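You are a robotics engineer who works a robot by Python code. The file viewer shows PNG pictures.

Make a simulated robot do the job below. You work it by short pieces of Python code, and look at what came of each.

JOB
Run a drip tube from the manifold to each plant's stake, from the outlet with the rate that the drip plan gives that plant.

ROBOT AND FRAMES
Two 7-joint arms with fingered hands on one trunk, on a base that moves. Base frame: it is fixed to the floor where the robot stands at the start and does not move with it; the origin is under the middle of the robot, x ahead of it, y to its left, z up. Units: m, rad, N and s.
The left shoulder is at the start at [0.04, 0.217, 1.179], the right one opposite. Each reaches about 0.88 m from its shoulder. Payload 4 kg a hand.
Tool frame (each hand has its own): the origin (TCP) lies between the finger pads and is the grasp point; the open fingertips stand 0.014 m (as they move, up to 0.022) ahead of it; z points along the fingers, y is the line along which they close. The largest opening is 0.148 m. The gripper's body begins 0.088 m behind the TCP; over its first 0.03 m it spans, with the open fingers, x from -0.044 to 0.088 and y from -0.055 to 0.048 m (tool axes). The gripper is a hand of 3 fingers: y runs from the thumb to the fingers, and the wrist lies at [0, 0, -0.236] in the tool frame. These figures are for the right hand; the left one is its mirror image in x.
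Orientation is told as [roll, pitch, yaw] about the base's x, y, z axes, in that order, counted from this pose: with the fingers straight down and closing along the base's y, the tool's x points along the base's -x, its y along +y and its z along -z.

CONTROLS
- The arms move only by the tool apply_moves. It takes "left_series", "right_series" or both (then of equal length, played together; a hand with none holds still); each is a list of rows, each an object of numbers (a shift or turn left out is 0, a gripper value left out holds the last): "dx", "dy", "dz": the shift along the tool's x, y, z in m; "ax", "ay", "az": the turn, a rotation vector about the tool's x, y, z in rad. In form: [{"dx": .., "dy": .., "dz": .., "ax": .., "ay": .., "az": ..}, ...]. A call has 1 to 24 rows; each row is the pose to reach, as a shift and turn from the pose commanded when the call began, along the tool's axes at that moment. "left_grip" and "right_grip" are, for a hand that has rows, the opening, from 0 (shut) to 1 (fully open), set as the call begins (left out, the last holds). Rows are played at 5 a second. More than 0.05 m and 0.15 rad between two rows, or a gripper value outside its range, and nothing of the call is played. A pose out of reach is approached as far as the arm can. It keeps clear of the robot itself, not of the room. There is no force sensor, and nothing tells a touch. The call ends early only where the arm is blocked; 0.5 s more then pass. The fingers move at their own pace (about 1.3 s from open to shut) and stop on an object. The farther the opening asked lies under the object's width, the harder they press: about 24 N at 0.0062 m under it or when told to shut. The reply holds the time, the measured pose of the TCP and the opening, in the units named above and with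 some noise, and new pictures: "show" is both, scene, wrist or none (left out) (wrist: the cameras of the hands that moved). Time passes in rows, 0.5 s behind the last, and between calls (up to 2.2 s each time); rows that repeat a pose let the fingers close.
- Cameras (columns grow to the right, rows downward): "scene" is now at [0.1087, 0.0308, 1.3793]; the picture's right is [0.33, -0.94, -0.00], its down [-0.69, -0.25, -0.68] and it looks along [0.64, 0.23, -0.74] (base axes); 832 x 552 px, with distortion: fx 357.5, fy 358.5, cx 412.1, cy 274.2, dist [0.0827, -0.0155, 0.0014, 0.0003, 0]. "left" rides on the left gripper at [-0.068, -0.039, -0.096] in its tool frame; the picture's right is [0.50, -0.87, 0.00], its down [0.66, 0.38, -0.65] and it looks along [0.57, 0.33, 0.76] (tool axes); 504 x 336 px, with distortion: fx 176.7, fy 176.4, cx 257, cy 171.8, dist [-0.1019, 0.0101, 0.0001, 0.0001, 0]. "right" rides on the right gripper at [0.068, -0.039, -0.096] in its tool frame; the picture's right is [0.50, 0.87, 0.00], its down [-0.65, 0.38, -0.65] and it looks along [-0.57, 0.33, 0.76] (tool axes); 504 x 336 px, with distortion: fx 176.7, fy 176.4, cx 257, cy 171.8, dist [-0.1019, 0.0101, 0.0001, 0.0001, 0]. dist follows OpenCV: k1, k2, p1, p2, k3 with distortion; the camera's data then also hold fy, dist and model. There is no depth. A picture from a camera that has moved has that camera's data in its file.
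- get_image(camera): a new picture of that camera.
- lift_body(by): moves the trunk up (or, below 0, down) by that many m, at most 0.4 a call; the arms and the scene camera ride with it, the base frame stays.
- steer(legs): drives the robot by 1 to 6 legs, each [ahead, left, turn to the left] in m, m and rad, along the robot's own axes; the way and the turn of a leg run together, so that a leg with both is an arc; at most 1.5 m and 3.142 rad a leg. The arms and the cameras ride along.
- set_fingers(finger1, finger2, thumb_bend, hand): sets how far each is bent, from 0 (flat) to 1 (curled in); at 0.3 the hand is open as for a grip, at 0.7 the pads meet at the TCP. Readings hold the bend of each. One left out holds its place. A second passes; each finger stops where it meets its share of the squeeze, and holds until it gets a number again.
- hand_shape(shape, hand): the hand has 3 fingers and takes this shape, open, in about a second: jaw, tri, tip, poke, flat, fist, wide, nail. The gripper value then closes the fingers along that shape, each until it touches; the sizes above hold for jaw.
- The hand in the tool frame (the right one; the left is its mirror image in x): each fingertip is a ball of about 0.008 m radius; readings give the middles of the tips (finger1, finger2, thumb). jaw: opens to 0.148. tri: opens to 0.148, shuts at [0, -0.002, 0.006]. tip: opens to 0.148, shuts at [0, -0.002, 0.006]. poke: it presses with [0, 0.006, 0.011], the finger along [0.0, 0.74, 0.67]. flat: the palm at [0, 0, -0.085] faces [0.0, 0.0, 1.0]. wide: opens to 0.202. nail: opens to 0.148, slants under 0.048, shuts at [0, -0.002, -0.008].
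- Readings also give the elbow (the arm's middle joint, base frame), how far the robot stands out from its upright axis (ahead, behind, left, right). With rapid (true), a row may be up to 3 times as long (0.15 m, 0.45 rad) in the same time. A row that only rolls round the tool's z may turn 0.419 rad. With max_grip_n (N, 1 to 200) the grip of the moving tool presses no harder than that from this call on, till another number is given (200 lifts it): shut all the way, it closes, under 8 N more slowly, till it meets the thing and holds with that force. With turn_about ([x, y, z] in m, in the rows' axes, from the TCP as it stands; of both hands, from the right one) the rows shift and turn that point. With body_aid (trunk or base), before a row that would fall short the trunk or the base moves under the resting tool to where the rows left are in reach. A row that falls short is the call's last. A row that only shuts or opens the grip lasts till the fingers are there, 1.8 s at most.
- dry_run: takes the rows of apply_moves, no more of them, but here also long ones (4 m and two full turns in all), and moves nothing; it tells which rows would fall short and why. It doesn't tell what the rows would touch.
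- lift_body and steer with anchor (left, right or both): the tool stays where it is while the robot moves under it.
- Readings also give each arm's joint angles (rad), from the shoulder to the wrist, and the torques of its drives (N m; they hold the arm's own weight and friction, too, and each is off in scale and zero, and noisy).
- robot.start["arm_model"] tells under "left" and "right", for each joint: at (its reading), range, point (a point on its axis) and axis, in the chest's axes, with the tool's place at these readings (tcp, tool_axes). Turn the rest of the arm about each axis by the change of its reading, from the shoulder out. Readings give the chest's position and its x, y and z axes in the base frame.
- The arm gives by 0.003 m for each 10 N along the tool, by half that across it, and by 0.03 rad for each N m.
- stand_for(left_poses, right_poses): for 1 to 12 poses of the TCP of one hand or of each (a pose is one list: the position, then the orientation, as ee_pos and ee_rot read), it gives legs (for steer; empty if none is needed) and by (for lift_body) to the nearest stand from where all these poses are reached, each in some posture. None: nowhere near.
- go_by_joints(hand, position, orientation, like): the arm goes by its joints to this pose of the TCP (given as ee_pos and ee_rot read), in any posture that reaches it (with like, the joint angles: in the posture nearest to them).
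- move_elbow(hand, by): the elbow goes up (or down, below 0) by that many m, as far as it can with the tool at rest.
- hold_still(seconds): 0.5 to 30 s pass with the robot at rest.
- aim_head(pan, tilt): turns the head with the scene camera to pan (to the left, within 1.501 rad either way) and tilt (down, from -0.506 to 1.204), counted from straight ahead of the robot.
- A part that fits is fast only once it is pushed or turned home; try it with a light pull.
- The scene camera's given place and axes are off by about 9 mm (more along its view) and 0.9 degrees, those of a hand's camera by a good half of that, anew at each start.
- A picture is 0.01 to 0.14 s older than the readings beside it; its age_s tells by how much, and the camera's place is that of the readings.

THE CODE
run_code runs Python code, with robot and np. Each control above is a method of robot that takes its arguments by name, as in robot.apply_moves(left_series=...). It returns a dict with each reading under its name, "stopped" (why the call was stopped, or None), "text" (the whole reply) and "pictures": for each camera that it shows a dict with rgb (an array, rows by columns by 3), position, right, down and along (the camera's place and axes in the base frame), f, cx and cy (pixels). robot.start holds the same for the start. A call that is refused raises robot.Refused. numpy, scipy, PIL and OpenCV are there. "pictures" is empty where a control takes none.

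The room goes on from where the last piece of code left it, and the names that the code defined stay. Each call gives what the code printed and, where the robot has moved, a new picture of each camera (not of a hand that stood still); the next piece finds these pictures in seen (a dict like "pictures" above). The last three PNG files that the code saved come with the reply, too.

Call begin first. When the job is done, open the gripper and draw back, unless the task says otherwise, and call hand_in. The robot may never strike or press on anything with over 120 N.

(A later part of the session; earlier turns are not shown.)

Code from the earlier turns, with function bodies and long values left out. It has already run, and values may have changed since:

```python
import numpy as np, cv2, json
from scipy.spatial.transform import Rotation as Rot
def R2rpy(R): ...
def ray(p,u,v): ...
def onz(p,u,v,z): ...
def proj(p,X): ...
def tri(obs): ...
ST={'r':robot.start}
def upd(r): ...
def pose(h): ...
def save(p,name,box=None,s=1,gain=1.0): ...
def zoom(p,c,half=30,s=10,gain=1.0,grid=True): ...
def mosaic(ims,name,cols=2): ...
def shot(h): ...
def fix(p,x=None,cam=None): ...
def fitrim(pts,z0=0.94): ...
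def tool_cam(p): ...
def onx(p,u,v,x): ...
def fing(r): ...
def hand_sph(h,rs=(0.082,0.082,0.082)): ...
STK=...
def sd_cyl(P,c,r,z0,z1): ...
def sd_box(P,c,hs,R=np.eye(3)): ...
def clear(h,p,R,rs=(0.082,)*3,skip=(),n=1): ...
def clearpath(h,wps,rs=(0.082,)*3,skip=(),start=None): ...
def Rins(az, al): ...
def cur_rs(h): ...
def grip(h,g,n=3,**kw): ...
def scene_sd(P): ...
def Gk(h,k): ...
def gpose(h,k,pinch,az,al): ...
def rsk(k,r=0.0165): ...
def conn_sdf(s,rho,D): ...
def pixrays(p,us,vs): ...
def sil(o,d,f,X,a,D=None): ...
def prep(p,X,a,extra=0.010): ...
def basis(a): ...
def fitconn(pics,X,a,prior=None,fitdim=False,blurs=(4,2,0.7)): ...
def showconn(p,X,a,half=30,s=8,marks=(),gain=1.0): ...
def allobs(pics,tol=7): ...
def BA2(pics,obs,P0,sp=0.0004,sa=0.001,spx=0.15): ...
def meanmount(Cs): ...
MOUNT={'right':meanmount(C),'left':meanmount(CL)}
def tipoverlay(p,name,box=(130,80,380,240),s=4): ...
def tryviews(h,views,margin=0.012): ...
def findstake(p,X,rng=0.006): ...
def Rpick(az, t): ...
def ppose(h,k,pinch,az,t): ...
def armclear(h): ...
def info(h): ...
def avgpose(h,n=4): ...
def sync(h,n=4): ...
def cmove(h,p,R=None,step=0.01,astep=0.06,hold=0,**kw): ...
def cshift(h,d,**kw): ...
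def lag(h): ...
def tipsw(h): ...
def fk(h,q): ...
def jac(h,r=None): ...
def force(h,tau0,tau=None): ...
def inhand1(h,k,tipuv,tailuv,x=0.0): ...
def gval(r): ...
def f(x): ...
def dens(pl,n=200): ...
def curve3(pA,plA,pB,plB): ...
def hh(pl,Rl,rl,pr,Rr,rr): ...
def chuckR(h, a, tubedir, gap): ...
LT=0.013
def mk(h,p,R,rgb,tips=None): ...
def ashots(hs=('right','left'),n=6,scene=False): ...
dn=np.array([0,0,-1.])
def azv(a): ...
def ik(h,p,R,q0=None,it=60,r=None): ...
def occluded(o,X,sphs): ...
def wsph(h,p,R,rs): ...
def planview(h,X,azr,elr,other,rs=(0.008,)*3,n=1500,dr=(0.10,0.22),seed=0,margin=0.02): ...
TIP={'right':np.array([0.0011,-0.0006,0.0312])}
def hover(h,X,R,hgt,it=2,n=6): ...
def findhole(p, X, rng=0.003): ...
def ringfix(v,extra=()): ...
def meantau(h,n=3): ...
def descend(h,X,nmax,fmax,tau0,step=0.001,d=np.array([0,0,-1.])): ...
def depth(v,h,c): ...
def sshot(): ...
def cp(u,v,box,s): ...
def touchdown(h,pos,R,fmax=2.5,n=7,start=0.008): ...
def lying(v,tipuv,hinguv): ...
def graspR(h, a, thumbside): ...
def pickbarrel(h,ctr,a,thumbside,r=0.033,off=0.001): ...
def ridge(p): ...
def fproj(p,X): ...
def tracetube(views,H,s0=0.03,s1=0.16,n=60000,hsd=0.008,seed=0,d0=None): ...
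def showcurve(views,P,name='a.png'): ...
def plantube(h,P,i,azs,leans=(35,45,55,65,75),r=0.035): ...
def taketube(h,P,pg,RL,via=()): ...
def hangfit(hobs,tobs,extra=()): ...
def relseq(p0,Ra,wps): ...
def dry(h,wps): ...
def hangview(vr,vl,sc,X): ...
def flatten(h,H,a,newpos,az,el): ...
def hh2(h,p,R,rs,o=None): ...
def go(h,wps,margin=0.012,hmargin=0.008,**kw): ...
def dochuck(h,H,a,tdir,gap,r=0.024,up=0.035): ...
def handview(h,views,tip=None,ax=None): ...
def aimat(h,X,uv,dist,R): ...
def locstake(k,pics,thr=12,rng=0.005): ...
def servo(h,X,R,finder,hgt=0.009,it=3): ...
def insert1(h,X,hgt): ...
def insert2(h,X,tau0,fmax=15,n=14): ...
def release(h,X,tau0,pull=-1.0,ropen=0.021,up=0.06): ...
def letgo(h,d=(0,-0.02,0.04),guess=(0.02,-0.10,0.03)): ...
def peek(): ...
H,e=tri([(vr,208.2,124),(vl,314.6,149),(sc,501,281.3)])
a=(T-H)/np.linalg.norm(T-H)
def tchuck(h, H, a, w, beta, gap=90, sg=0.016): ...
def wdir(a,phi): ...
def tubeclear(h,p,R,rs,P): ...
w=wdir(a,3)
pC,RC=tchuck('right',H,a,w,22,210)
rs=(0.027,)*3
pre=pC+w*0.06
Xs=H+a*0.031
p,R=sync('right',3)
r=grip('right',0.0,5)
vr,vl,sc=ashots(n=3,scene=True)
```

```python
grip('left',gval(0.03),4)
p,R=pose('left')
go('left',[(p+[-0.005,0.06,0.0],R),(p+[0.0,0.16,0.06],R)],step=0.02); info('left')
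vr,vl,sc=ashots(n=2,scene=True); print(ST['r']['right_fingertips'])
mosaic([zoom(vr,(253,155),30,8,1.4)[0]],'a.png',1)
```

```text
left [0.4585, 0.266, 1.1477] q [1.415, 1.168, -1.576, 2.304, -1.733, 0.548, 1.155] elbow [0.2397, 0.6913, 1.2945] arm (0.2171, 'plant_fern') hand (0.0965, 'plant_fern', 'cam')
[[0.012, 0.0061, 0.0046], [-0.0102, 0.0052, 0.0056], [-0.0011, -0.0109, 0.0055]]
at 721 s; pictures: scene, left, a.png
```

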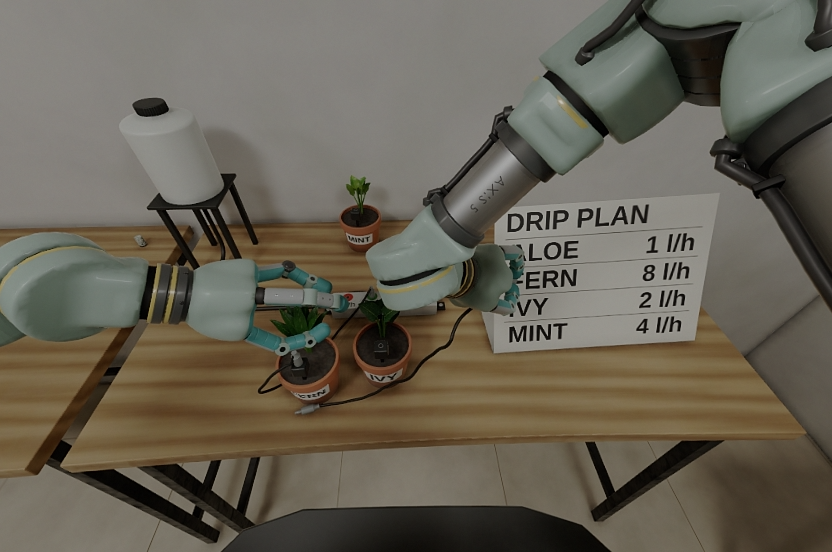

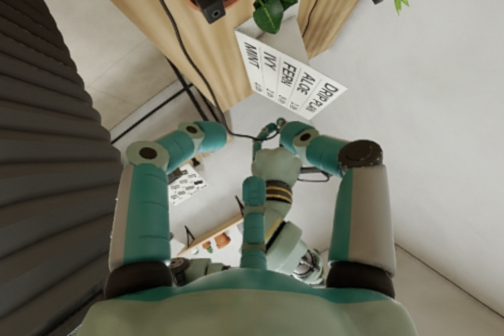

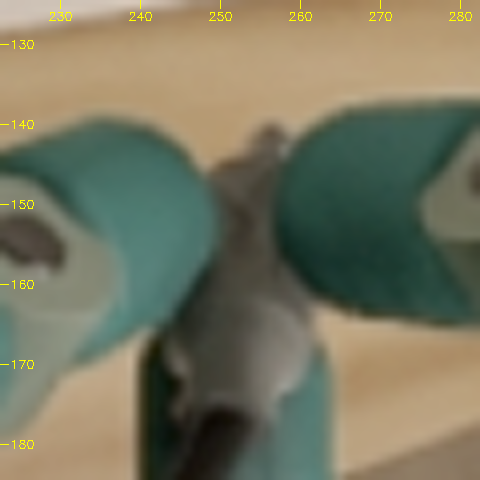

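```python
RV=chuckR('right',dn,azv(150),210); print(np.degrees(R2rpy(RV)))
pV=np.array([0.50,0.09,1.13])
go('right',[(pV,RV)],step=0.02,astep=0.08); info('right')
vr,vl,sc=ashots(n=4,scene=True); print(ST['r']['right_fingertips'])
Xt=vr['tcp']+vr['Rt']@np.array([0,0,0.034]); print(proj(vl,Xt),proj(sc,Xt))
handview('right',[vr,vl,sc],np.array([0,0,0.034]))
```

```text
[   0.    0. -180.]
right [0.4999, 0.0907, 1.1312] q [1.946, 0.353, -1.939, 1.785, -1.705, 1.518, -0.693] elbow [0.403, -0.1653, 1.4416] arm (0.2839, 'plant_ivy') hand (0.1209, 'plant_ivy', 'th9')
[[0.0121, 0.0065, 0.0055], [-0.0108, 0.0063, 0.0055], [-0.0011, -0.0109, 0.0055]]
[261.962  120.1057] [451.1289 304.9292]
at 726 s; pictures: scene, right, a.png
```

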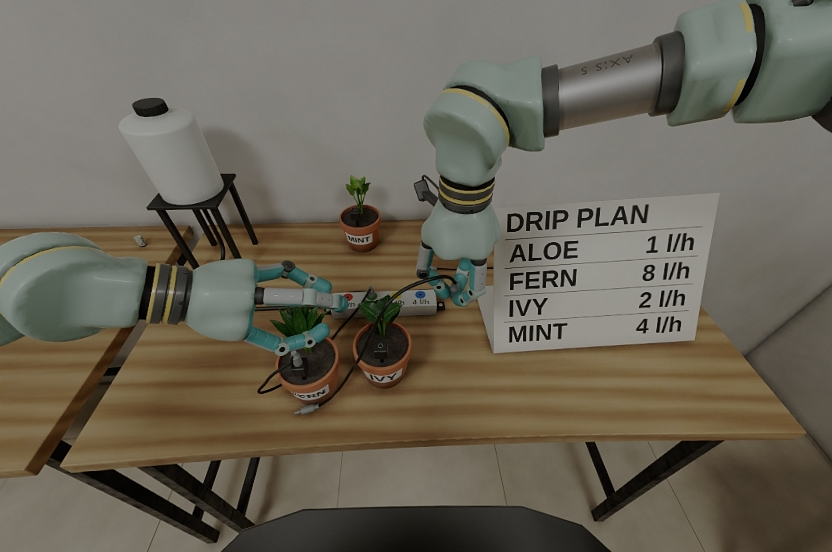

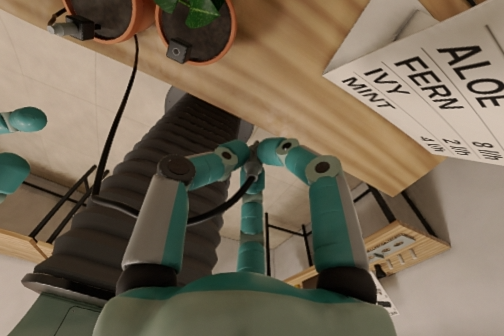

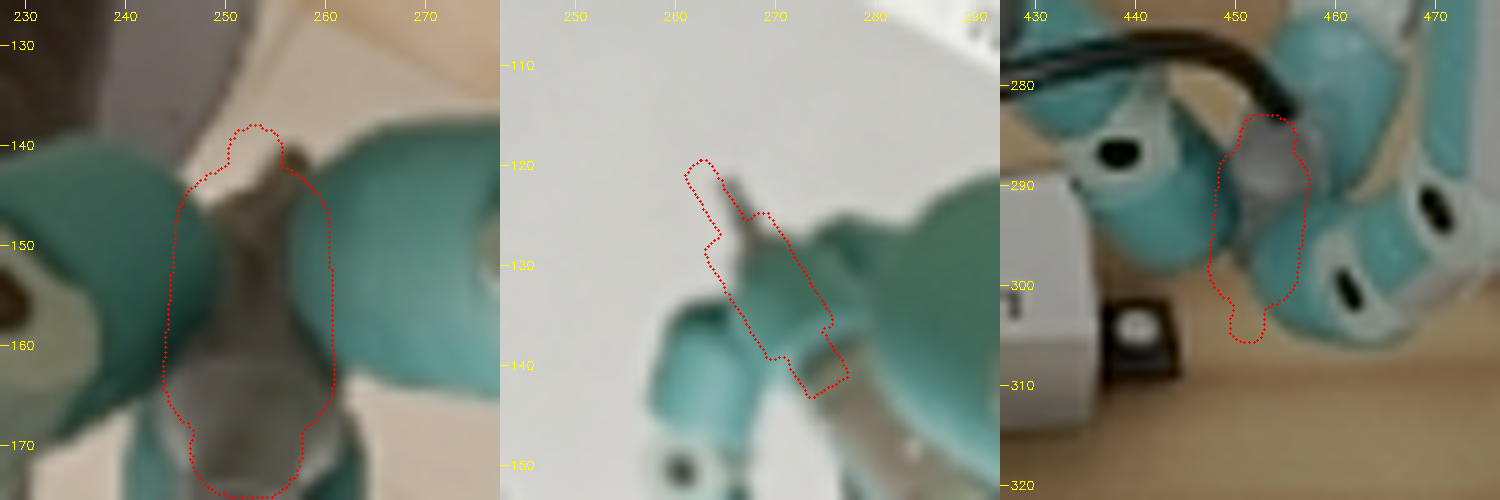

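```python
def inhand(v,obs,hobs=None):
    T,e=tri(obs); t=v['Rt'].T@(T-v['tcp']); tp=np.array(v['tips'])
    # circumcentre of the finger tips = ring centre
    A_=2*(tp[1:,:2]-tp[0,:2]); c=np.linalg.solve(A_,(tp[1:,:2]**2).sum(1)-(tp[0,:2]**2).sum()); c=np.r_[c,tp[:,2].mean()]
    ax=(t-c)/np.linalg.norm(t-c); print('tip',t*1000,np.round(e,1).tolist(),'ring',c*1000,'axis',ax,np.degrees(np.arccos(ax[2])))
    if hobs:
        Hh,e=tri(hobs); hh_=v['Rt'].T@(Hh-v['tcp']); a2=(t-hh_); print('hinge',hh_*1000,np.round(e,1).tolist(),'len',np.linalg.norm(a2),a2/np.linalg.norm(a2))
    return t,ax
t,ax=inhand(vr,[(vr,256.7,141.0),(vl,265.2,121.3)],[(vr,250.3,177.0),(sc,454.8,282.8)])
handview('right',[vr,vl,sc],t,ax)
```

```text
tip [ 3.498   1.9065 29.4729] [[0.1, -0.5], [-0.1, 0.2]] ring [0.6933 1.4465 5.5   ] axis [0.1162 0.0191 0.993 ] 6.761346815025473
hinge [ -1.304    0.4946 -14.4453] [[1.4, 0.7], [-0.7, 0.2]] len 0.044202579653142886 [0.1086 0.0319 0.9936]
at 726 s; pictures: a.png
```

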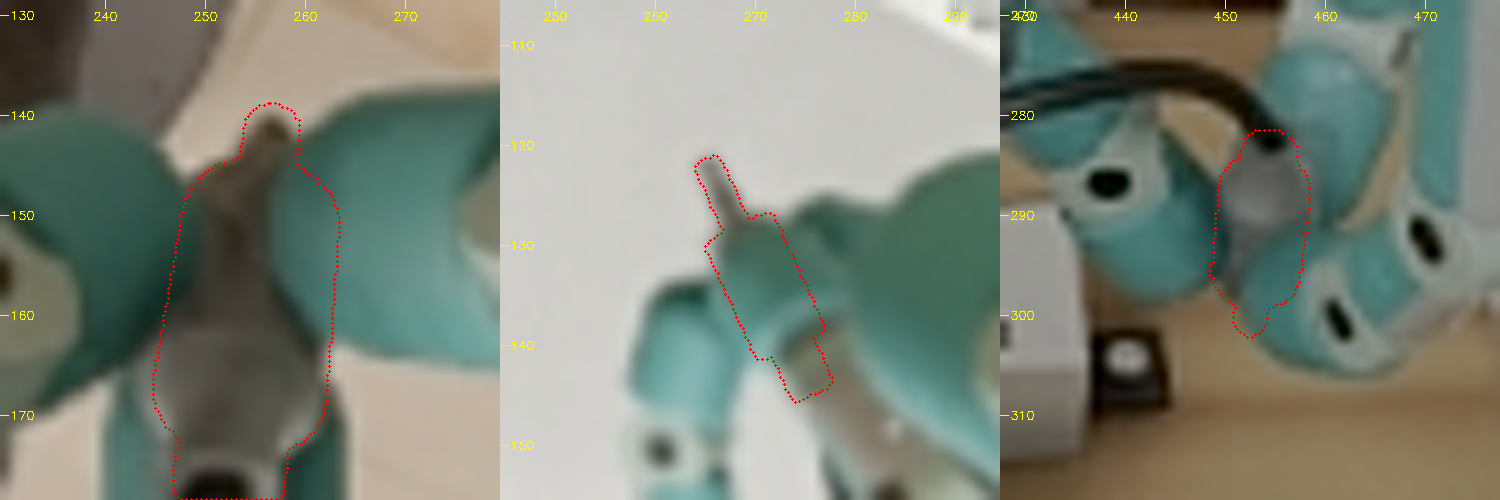

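```python
t,ax=inhand(vr,[(vr,256.7,141.8),(vl,265.2,121.3)]); TIP['right']=t; AX={'right':np.array([0.11,0.03,0.9935])}
print(ST['r']['robot x, y, heading'],ST['r']['chest position'])
r=upd(robot.steer(legs=[[0.05,0.23,0]],anchor='right')); print(r['stopped'],r['robot x, y, heading']); info('left');info('right')
```

```text
tip [ 3.2411  2.1539 29.3294] [[0.2, -0.9], [-0.2, 0.4]] ring [0.6933 1.4465 5.5   ] axis [0.1063 0.0295 0.9939] 6.331949623608574
[0.0339, 0.1493, -0.001] [0.0357, 0.1527, 1.3208]
None [0.0833, 0.3761, 0.001]
left [0.507, 0.4929, 1.1481] q [1.415, 1.169, -1.574, 2.304, -1.728, 0.548, 1.152] elbow [0.2912, 0.9198, 1.2928] arm (0.321, 'tank') hand (0.1158, 'column', 'body-0.24')
right [0.5004, 0.0877, 1.1307] q [2.117, 0.97, -2.138, 2.073, -1.826, 1.597, -1.056] elbow [0.3228, -0.124, 1.4255] arm (0.2828, 'board') hand (0.1222, 'plant_ivy', 'th9')
at 732 s; pictures: scene, left
```

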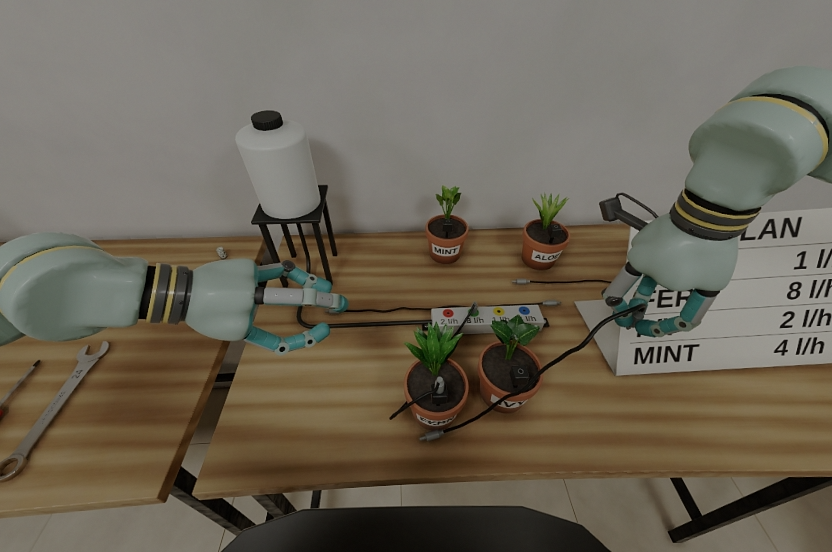

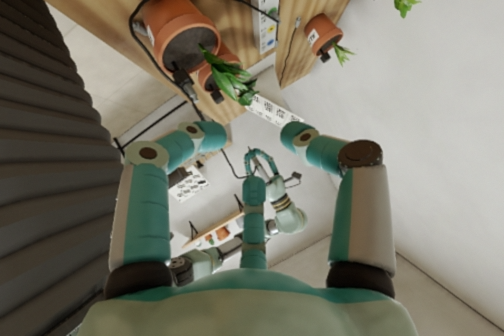

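```python
def RG(h,az,pitch,gap):  # gap faces az when vertical; then fingers pitched away from the gap by 'pitch'
    d=dn*np.cos(np.radians(pitch))-azv(az)*np.sin(np.radians(pitch)); g=azv(az)*np.cos(np.radians(pitch))+dn*np.sin(np.radians(pitch))
    return chuckR(h,d,g,gap)
wps=[(np.array([0.52,0.20,1.25]),RG('right',170,15,210)),(np.array([0.535,0.30,1.33]),RG('right',185,30,210)),(np.array([0.55,0.32,1.44]),RG('right',190,50,210))]
for p,R in wps: print(ik('right',p,R))
go('right',wps,step=0.015,astep=0.06); upd(robot.hold_still(seconds=2)); info('right')
vr,vl,sc=ashots(n=2,scene=True)
```

```text
(array([ 2.2942,  0.676 , -1.9579,  2.1129, -1.7995,  1.6334, -1.0801]), np.float64(5.6115792905766395e-06), array([ 0.3555, -0.046 ,  1.5126]))
(array([ 2.3924,  0.4775, -1.8239,  2.0709, -1.8431,  1.5555, -1.0891]), np.float64(1.5649146257531716e-06), array([0.3568, 0.0187, 1.5633]))
(array([ 2.5433,  0.4889, -1.7624,  2.0576, -1.9896,  1.5089, -1.0894]), np.float64(0.00013722266818978426), array([0.3155, 0.0152, 1.5957]))
right [0.5495, 0.3221, 1.4402] q [2.541, 0.497, -1.744, 2.066, -1.993, 1.531, -1.094] elbow [0.3133, 0.0155, 1.5941] arm (0.5109, 'plant_fern') hand (0.2884, 'column', 'th3')
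at 744 s; pictures: scene, right
```

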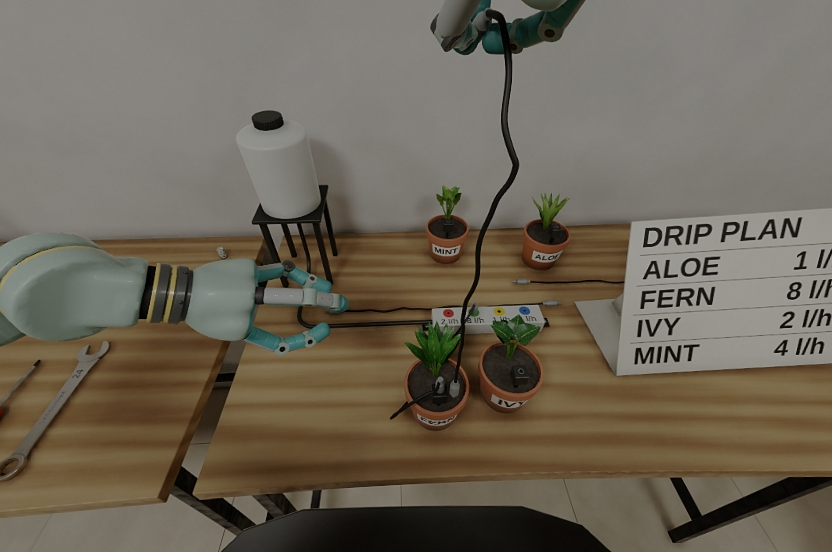

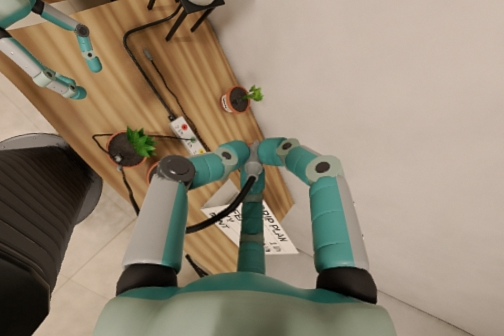

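```python
save(vl,'l.png',None,2,1.2); save(sc,'s.png',(380,240,560,440),4,1.5)
```

```text
at 744 s; pictures: l.png, s.png
```

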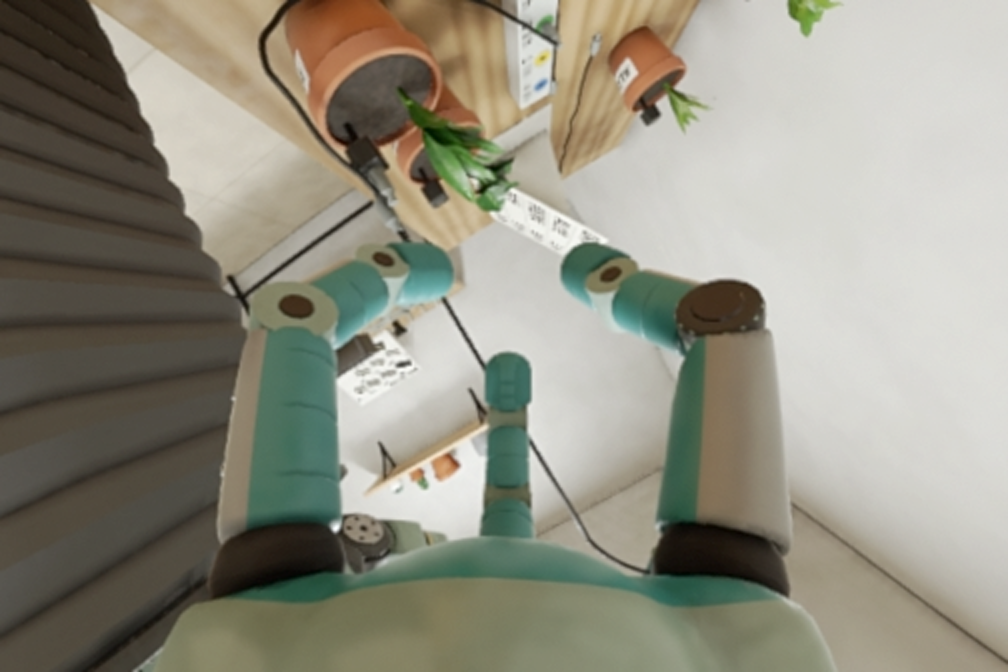

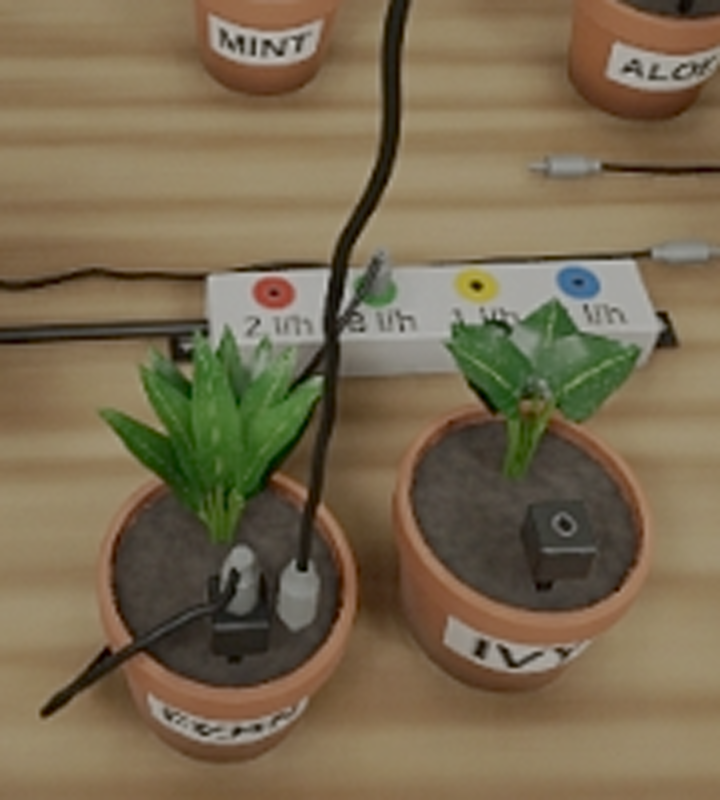

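```python
Hl,e=tri([(sc,455.3,382.5),(vl,198,110)]); print(Hl,e)
p,R=pose('right'); go('right',[(p+[0.02,0.01,0.035],R)],step=0.008); 
pp=Hl+[0.02,0.01,0.035+0.125]
def RLp(az,el,sgn):
    z=azv(az)*np.cos(np.radians(el))-np.array([0,0,np.sin(np.radians(el))]); x=np.array([0,0,sgn*1.]); x-=z*(z@x); x/=np.linalg.norm(x); return np.c_[x,np.cross(z,x),z]
for az in (-60,-75,-90):
  for sgn in (1,-1):
    R=RLp(az,0,sgn); q,e,el=ik('left',pp,R); 
    R2=Rot.from_rotvec(R[:,2]*np.radians(120)).as_matrix()@R; tdir=Rot.from_rotvec(R[:,2]*np.radians(120)).apply(dn)
    q2,e2,_=ik('left',pp,R2,q+[0,0,0,0,0,0,2.0])
    print(az,sgn,np.round(q,2),round(e,4),clear('left',pp,R,(0.03,)*3),'|',tdir.round(2),np.round(q2,2),round(e2,4),clear('left',pp,R2,(0.005,)*3))
```

```text
[0.4658 0.3157 1.0219] [array([-0. ,  0.1]), array([0., 0.])]
-60 1 [ 0.41  0.46 -0.74  2.43 -2.83  0.83  1.58] 0.0005 (0.0046, 'column', 'body-0.24') | [0.75 0.43 0.5 ] [ 0.2  -0.37  0.47  2.42 -2.83  2.69  2.97] 0.3163 (0.0046, 'column', 'body-0.24')
-60 -1 [ 1.73 -0.37 -2.54  2.48 -2.83  2.83  1.74] 0.6644 (0.0046, 'column', 'body-0.24') | [0.75 0.43 0.5 ] [ 0.41  0.46 -0.74  2.43 -2.83  0.83  2.63] 0.0005 (0.0046, 'column', 'body-0.24')
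-75 1 [ 0.84  0.73 -1.18  2.26 -2.41  0.26  1.78] 0.0 (0.0616, 'column', 'body-0.24') | [0.84 0.22 0.5 ] [ 0.31 -0.37  0.45  2.27 -2.83  2.83  2.97] 0.282 (0.0616, 'column', 'body-0.24')
-75 -1 [ 0.95  0.75 -1.33  2.26 -2.83  0.19 -0.88] 0.0003 (0.0616, 'column', 'body-0.24') | [0.84 0.22 0.5 ] [ 0.6   0.61 -0.86  2.26 -2.11  0.54  2.3 ] 0.0 (0.0616, 'column', 'body-0.24')
-90 1 [ 0.9   0.7  -1.15  2.05 -1.02  0.48  0.35] 0.0 (0.0594, 'plant_fern', 'cam') | [0.87 0.   0.5 ] [ 1.47  0.71 -1.93  2.05  0.69  0.44  2.97] 0.0003 (0.1037, 'plant_fern', 'f23')
-90 -1 [ 1.27  0.74 -1.66  2.05 -2.83 -0.32 -0.5 ] 0.0003 (0.0815, 'plant_fern', 'f23') | [0.87 0.   0.5 ] [ 1.66  0.63 -2.2   2.05 -1.85 -0.64  2.97] 0.0007 (0.0939, 'plant_fern', 'th3')
at 745 s; pictures: scene, right
```

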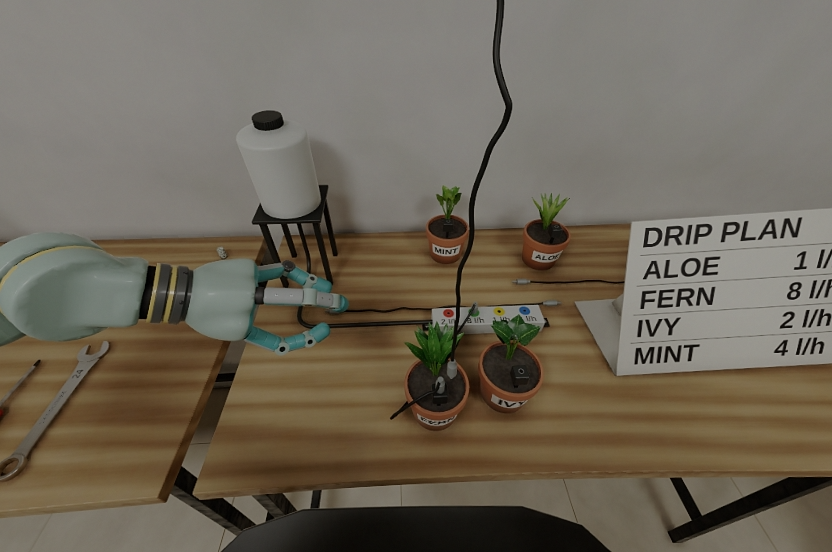

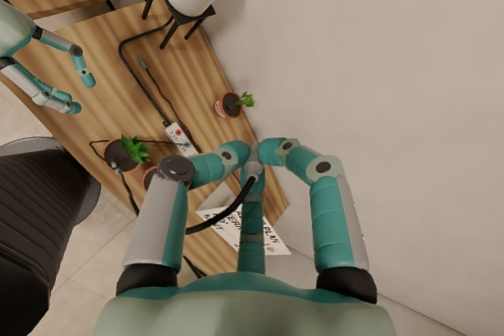

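```python
RL=RLp(-75,8,-1); p,R=pose('left'); pre=pp-RL[:,2]*0.12
Rm=Rot.from_rotvec(RLp(-75,8,1)[:,2]*np.radians(-90)).as_matrix()@RLp(-75,8,1)
pm=pre+[0.02,0.03,0.02]
wps=[(pm,RLp(-75,15,1)),(pm,Rm),(pre,RL)]
print(dry('left',wps)[:200])
grip('left',gval(0.035)); go('left',wps,step=0.03,astep=0.12); info('left')
vr,vl,sc=ashots(n=2,scene=True)
Hg=Hl+[0.02,0.01,0.035]
mosaic([zoom(vl,proj(vl,Hg),40,6,1.2)[0],zoom(sc,proj(sc,Hg),20,12,1.5)[0]],'a.png',2)
```

```text
every row is in reach
left fingertips at the last pose, as now bent (base frame): [[0.472, 0.435, 1.224], [0.47, 0.442, 1.171], [0.427, 0.426, 1.198]]
left [0.4557, 0.4409, 1.1975] q [1.382, 1.162, -1.721, 2.428, 0.157, 0.026, 2.674] elbow [0.289, 0.9203, 1.2842] arm (0.3109, 'plant_fern') hand (0.0699, 'column', 'body-0.24')
at 758 s; pictures: scene, left, a.png
```

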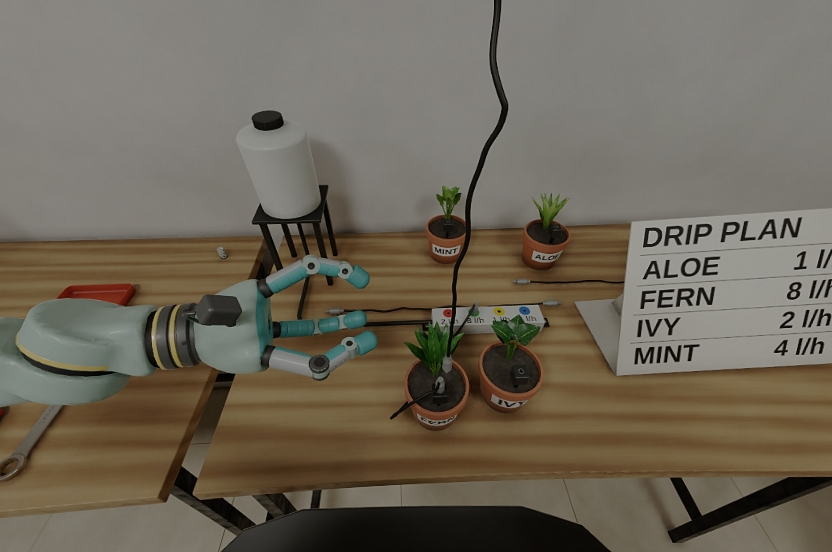

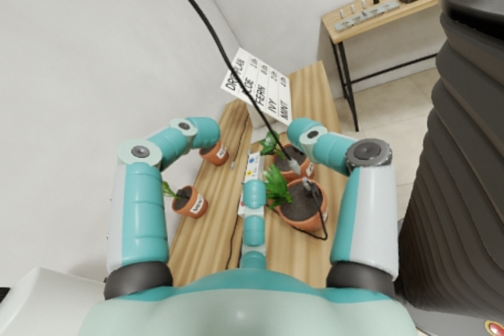

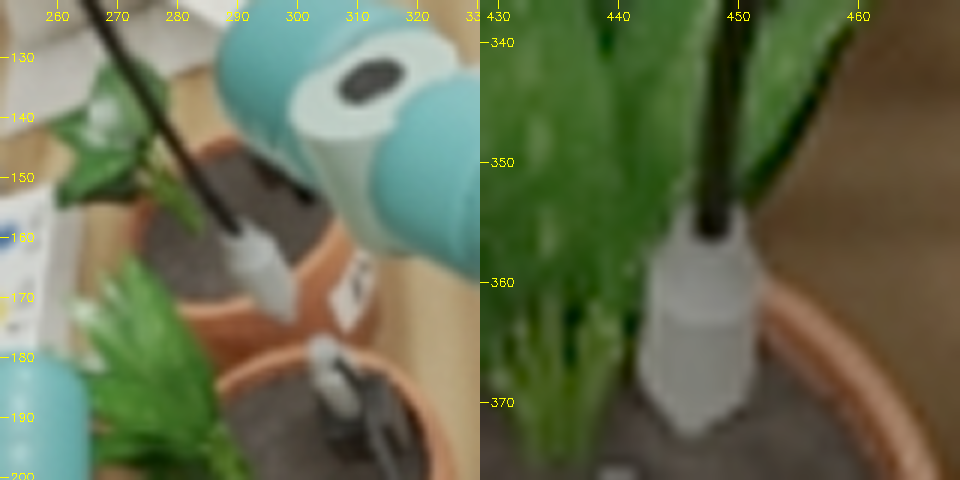

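```python
upd(robot.hold_still(seconds=3))
vl2,sc2=ashots(('left',),2,scene=True)
Hl,e=tri([(sc,447.8,355.3),(vl,289.5,159)]); print(Hl,e)
PA=tracetube([vl2,sc2],Hl,0.02,0.18,d0=np.array([0,0,1.]),hsd=0.003); print(PA[::4])
def showP(v,P,c,half,s,gain=1.3):
    im,(u0,w0,s)=zoom(v,c,half,s,gain)
    for q in (proj(v,P)-[u0,w0]+.5)*s: cv2.circle(im,(int(q[0]),int(q[1])),2,(255,0,0),-1)
    return im
mosaic([showP(v,PA[::2],proj(v,PA[16]),75,4) for v in (vl2,sc2)],'a.png',2)
```

```text
[0.4853 0.3276 1.064 ] [array([ 0.1, -0.3]), array([0.3, 0.1])]
score 0.34663195451266987
[[0.4857 0.3275 1.0645]
 [0.4876 0.3256 1.0868]
 [0.4886 0.3251 1.1093]
 [0.4886 0.3258 1.1317]
 [0.4879 0.3271 1.1542]
 [0.4868 0.3286 1.1766]
 [0.4856 0.3297 1.1991]
 [0.4848 0.33   1.2215]
 [0.4845 0.3291 1.244 ]]
at 762 s; pictures: scene, a.png
```

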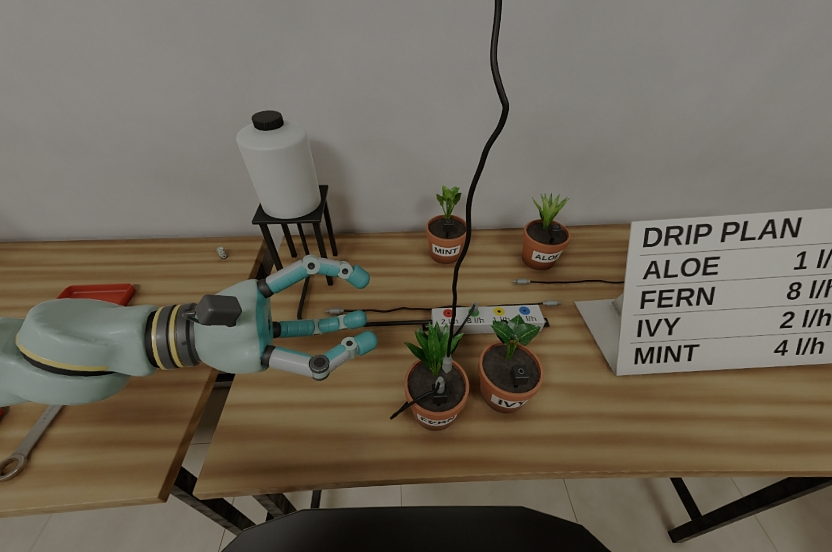

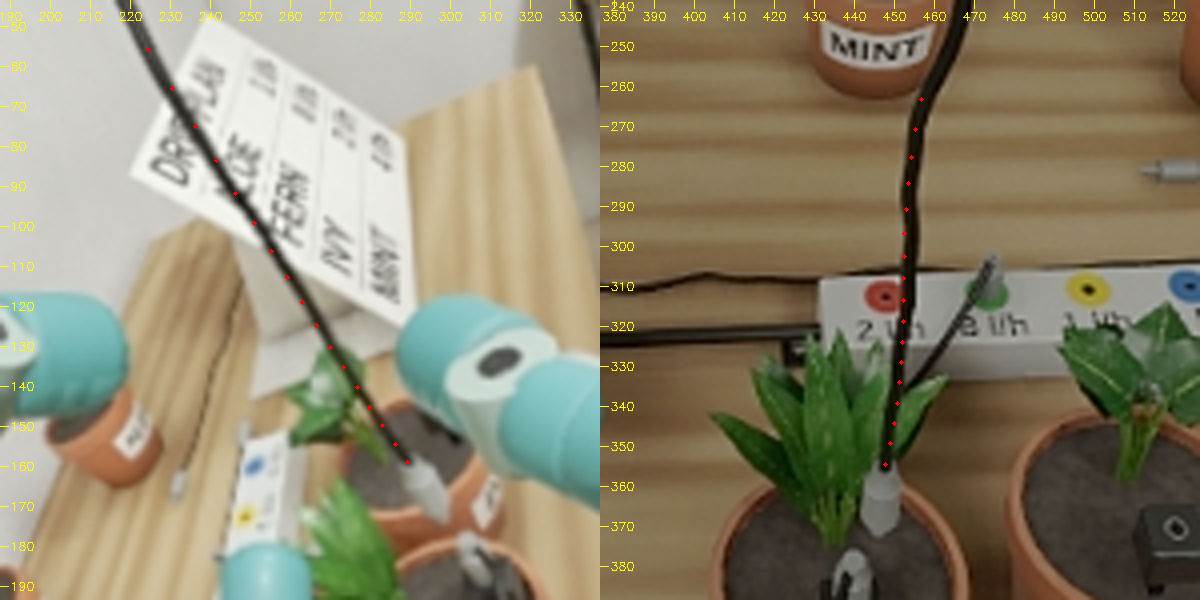

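```python
pg=PA[23]-RL[:,2]*0.006+RL[:,1]*0.002
go('left',[(pg-RL[:,2]*0.03,RL)],step=0.02); go('left',[(pg,RL)],step=0.012); p,R=sync('left',2); cmove('left',pg,RL); print((pg-p)*1000)
v0=fix(shot('left')); r=grip('left',0.0,8,max_grip_n=9); print(r['left_fingertips']); v1=fix(shot('left'))
mosaic([showP(v,PA[::2],(255,155),60,4,1.0) for v in (v0,v1)],'a.png',2); info('left')
```

```text
[-0.1359 -0.1227  0.574 ]
[[-0.0102, 0.0071, 0.0071], [0.01, 0.0059, 0.0084], [0.0002, -0.0075, 0.0064]]
left [0.4869, 0.3354, 1.1938] q [1.223, 0.798, -1.511, 2.34, 0.424, -0.323, 2.581] elbow [0.3812, 0.8352, 1.2311] arm (0.2207, 'plant_fern') hand (0.0632, 'column', 'body-0.24')
at 771 s; pictures: scene, left, a.png
```

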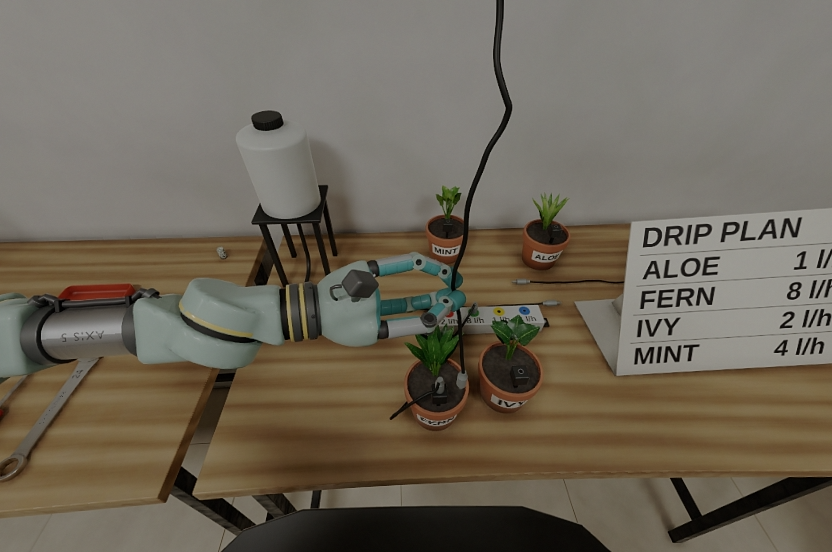

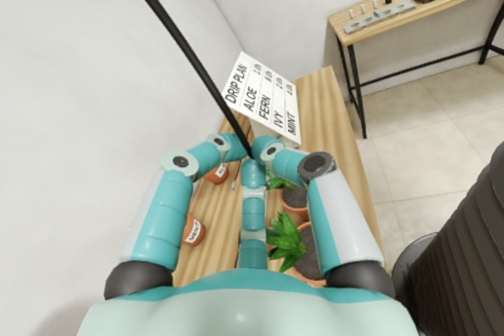

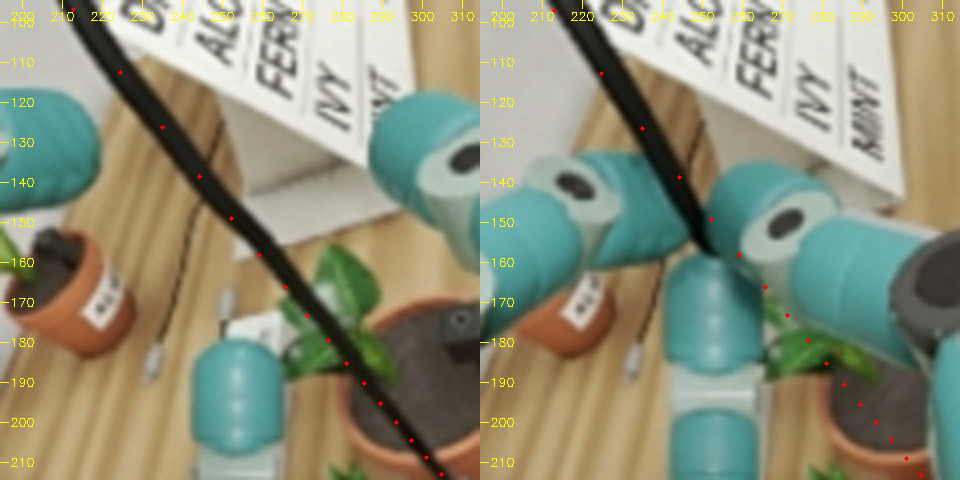

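```python
def RI(h,az,gap,ax=None):
    ax=AX[h] if ax is None else ax; R=chuckR(h,dn,azv(az),gap)
    return Rot.align_vectors([dn],[R@ax])[0].as_matrix()@R
RV=RI('right',150,210); print(RV@AX['right'])
go('right',[(np.array([0.52,0.22,1.36]),RG('right',170,25,210)),(np.array([0.50,0.17,1.24]),RV)],step=0.02,astep=0.08)
p,R=pose('left'); z=R[:,2]
wps=[(p+np.array([0,0.04,0.0])*k/3,Rot.from_rotvec(z*np.radians(45*k)).as_matrix()@R) for k in (1,2,3)]
go('left',wps,step=0.02,astep=0.08); info('left')
vr,vl,sc=ashots(n=2,scene=True); print(ST['r']['left_fingertips'])
```

```text
[ 0. -0. -1.]
POSE ERR right [ 0.0033  0.0032 -0.0006] 0.006674203825582724
left [0.4868, 0.3762, 1.1935] q [1.503, 0.909, -1.864, 2.347, -0.661, -0.213, 1.297] elbow [0.3653, 0.8655, 1.2921] arm (0.2483, 'plant_fern') hand (0.0652, 'column', 'body-0.24')
[[-0.0081, 0.0071, 0.0072], [0.0099, 0.0058, 0.0066], [0.0002, -0.0075, 0.0064]]
at 785 s; pictures: scene, right, left
```

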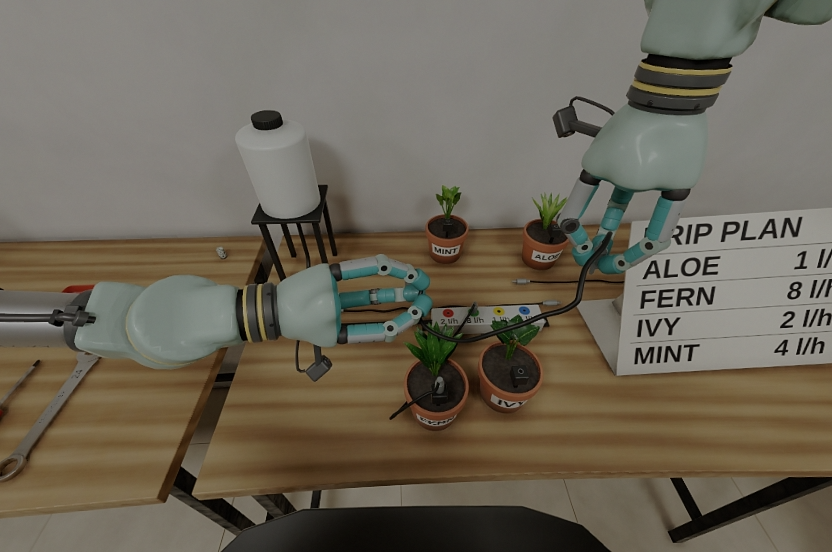

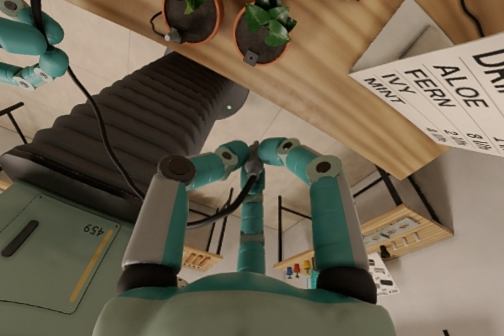

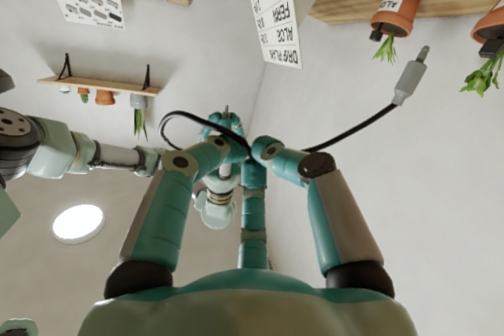

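```python
X=STK['ivy']; print(X)
go('right',[(X+[0,0,0.09]-RV@TIP['right'],RV),(X+[0,0,0.02]-RV@TIP['right'],RV)],step=0.015,margin=0.008); info('right')
v,im,e=servo('right',X,RV,lambda v:findstake(v,X,0.004)[0],0.010)
sc=sshot()
mosaic([im,zoom(sc,proj(sc,X+[0,0,0.01]),25,10,1.5)[0]],'a.png',2); print(ST['r']['right_fingertips'])
```

```text
[0.5036 0.2049 0.9877]
right [0.5016, 0.2045, 1.0383] q [1.812, 0.663, -2.065, 1.998, -1.813, 1.4, -0.737] elbow [0.4187, -0.0421, 1.3781] arm (0.1731, 'plant_ivy') hand (0.0153, 'plant_ivy', 'f15')
tip-hole mm [-0.72 -0.09  9.73] hole-map [ 1.2 -0.4  0. ] tilt [-0.    0.12 -0.35]
tip-hole mm [-0.91 -0.3   9.73] hole-map [ 1.4 -0.2  0. ] tilt [-0.01  0.1  -0.36]
tip-hole mm [0.97 0.35 9.68] hole-map [ 0.2 -0.   0. ] tilt [ 0.08 -0.04 -0.31]
[[0.0118, 0.0069, 0.0044], [-0.0086, 0.006, 0.0048], [-0.0003, -0.0105, 0.0051]]
at 805 s; pictures: scene, right, a.png
```

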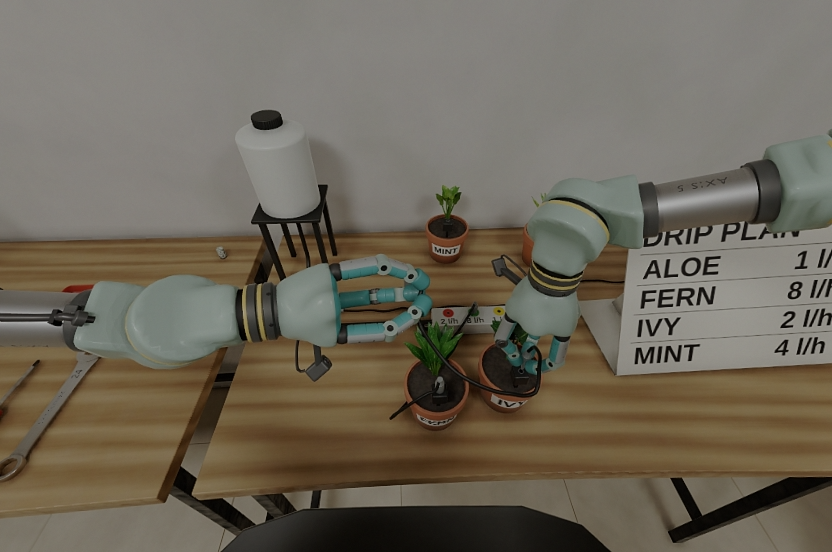

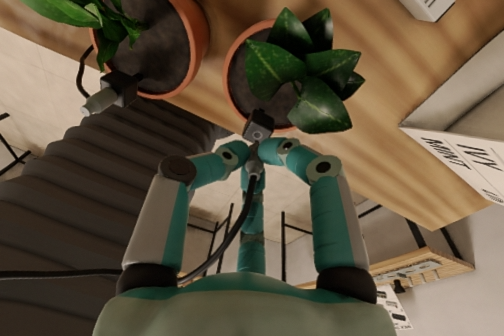

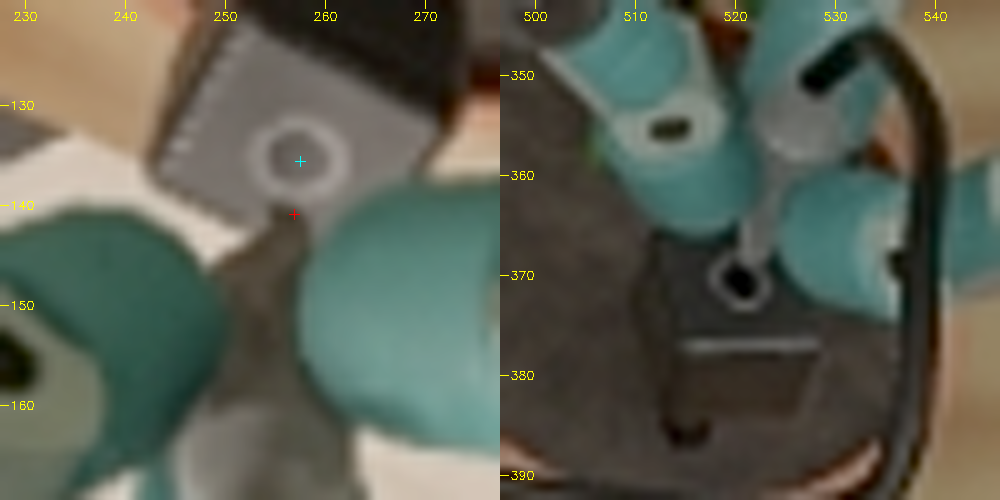

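```python
def servo2(h,X,finder,it=4,tol=0.0005,gain=0.8,tipuv=None):
    for i in range(it):
        v,=ashots((h,),3); q=finder(v); Hh=onz(v,*q,X[2]); e=v['tcp']+v['Rt']@TIP[h]-Hh
        print('tip-hole mm',np.round(e*1000,2),'hole-map',np.round((Hh-X)*1000,1))
        if np.hypot(e[0],e[1])<tol or i==it-1: break
        cshift(h,[-e[0]*gain,-e[1]*gain,0])
    im,(u0,v0,s)=zoom(v,proj(MOUNT[h],TIP[h]),20,12,1.6)
    for w,c in ((q,(0,255,255)),(proj(MOUNT[h],TIP[h]),(255,0,0))): 
        w=(w-[u0,v0]+.5)*s; cv2.drawMarker(im,(int(w[0]),int(w[1])),c,cv2.MARKER_CROSS,10,1)
    return v,im,e
def settip(h,u,v):
    o,d=ray(MOUNT[h],u,v); TIP[h]=o+d*((TIP[h]-o)@d); print(TIP[h]*1000)
settip('right',256.3,141.2)
v,im,e=servo2('right',X,lambda v:findstake(v,X,0.004)[0])
vl,sc=ashots(('left',),2,scene=True)
Xt=v['tcp']+v['Rt']@(TIP['right']-AX['right']*LT)
mosaic([im,showconn(sc,Xt,dn,20,12,gain=1.5,marks=[X]),showconn(vl,Xt,dn,20,12,gain=1.3,marks=[X])],'a.png',3)
```

```text
[ 2.8068  1.7766 29.2147]
tip-hole mm [-0.6  -0.6   8.88] hole-map [-0.   0.2  0. ]
tip-hole mm [0.32 0.72 9.32] hole-map [ 0.8 -0.2  0. ]
tip-hole mm [-0.33 -0.36  8.82] hole-map [1.  1.6 0. ]
Traceback (most recent call last):
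  File "code124", line 17, in <module>
    mosaic([im,showconn(sc,Xt,dn,20,12,gain=1.5,marks=[X]),showconn(vl,Xt,dn,20,12,gain=1.3,marks=[X])],'a.png',3)
                                                           ~~~~~~~~^^^^^^^^^^^^^^^^^^^^^^^^^^^^^^^^^^^
  File "code22", line 52, in showconn
    c=proj(p,X-a*0.005); im,(u0,v0,_)=zoom(p,c,half,s,gain)
                                      ~~~~^^^^^^^^^^^^^^^^^
  File "code6", line 12, in zoom
    im=cv2.resize(im,None,fx=s,fy=s,interpolation=cv2.INTER_CUBIC).copy()
       ~~~~~~~~~~^^^^^^^^^^^^^^^^^^^^^^^^^^^^^^^^^^^^^^^^^^^^^^^^^
cv2.error: OpenCV(4.12.0) /io/opencv/modules/imgproc/src/resize.cpp:4208: error: (-215:Assertion failed) !ssize.empty() in function 'resize'
at 813 s; pictures: scene
```

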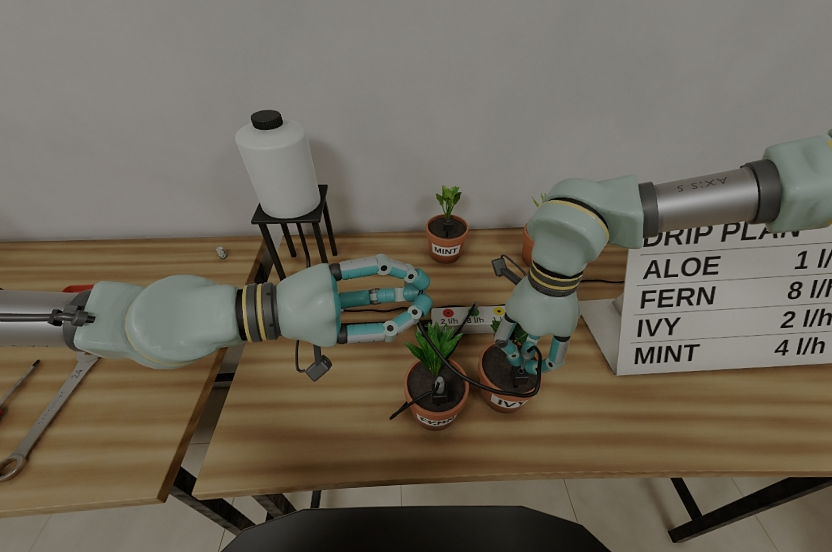

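```python
tau0=insert1('right',X,0.009)
v=fix(shot('right')); sc=sshot()
mosaic([zoom(v,(255,148),20,12,1.6)[0],zoom(sc,proj(sc,X+[0,0,0.01]),20,12,1.5)[0]],'a.png',2)
```

```text
0 tip [0.9 0.2 2.2] cmd 2.0 F [-0.3  0.3  0.7]
1 tip [1.1 0.3 1.9] cmd 1.0 F [-0.1 -0.2  0.8]
2 tip [2.  1.1 1.8] cmd 0.0 F [0.2 0.  1.3]
3 tip [-0.4  1.4 -1.2] cmd -1.0 F [-0.2 -0.1  0.4]
4 tip [-0.5  1.7 -1.5] cmd -2.0 F [-0.  -0.3  1.1]
5 tip [ 1.9  1.5 -3.4] cmd -3.0 F [ 0.2 -1.2  1.7]
6 tip [ 0.2  1.6 -2.9] cmd -4.0 F [ 0.9 -0.9  1.4]
7 tip [ 1.3  1.2 -3.8] cmd -5.0 F [ 0.2 -1.1  2.9]
8 tip [ 1.5  0.6 -4.4] cmd -6.0 F [ 0.7 -1.2  3.2]
9 tip [ 0.3  0.8 -5.5] cmd -7.0 F [ 0.6 -1.   3.7]
10 tip [ 0.6  0.6 -7. ] cmd -8.0 F [ 1.  -1.1  3.7]
at 825 s; pictures: scene, right, a.png
```

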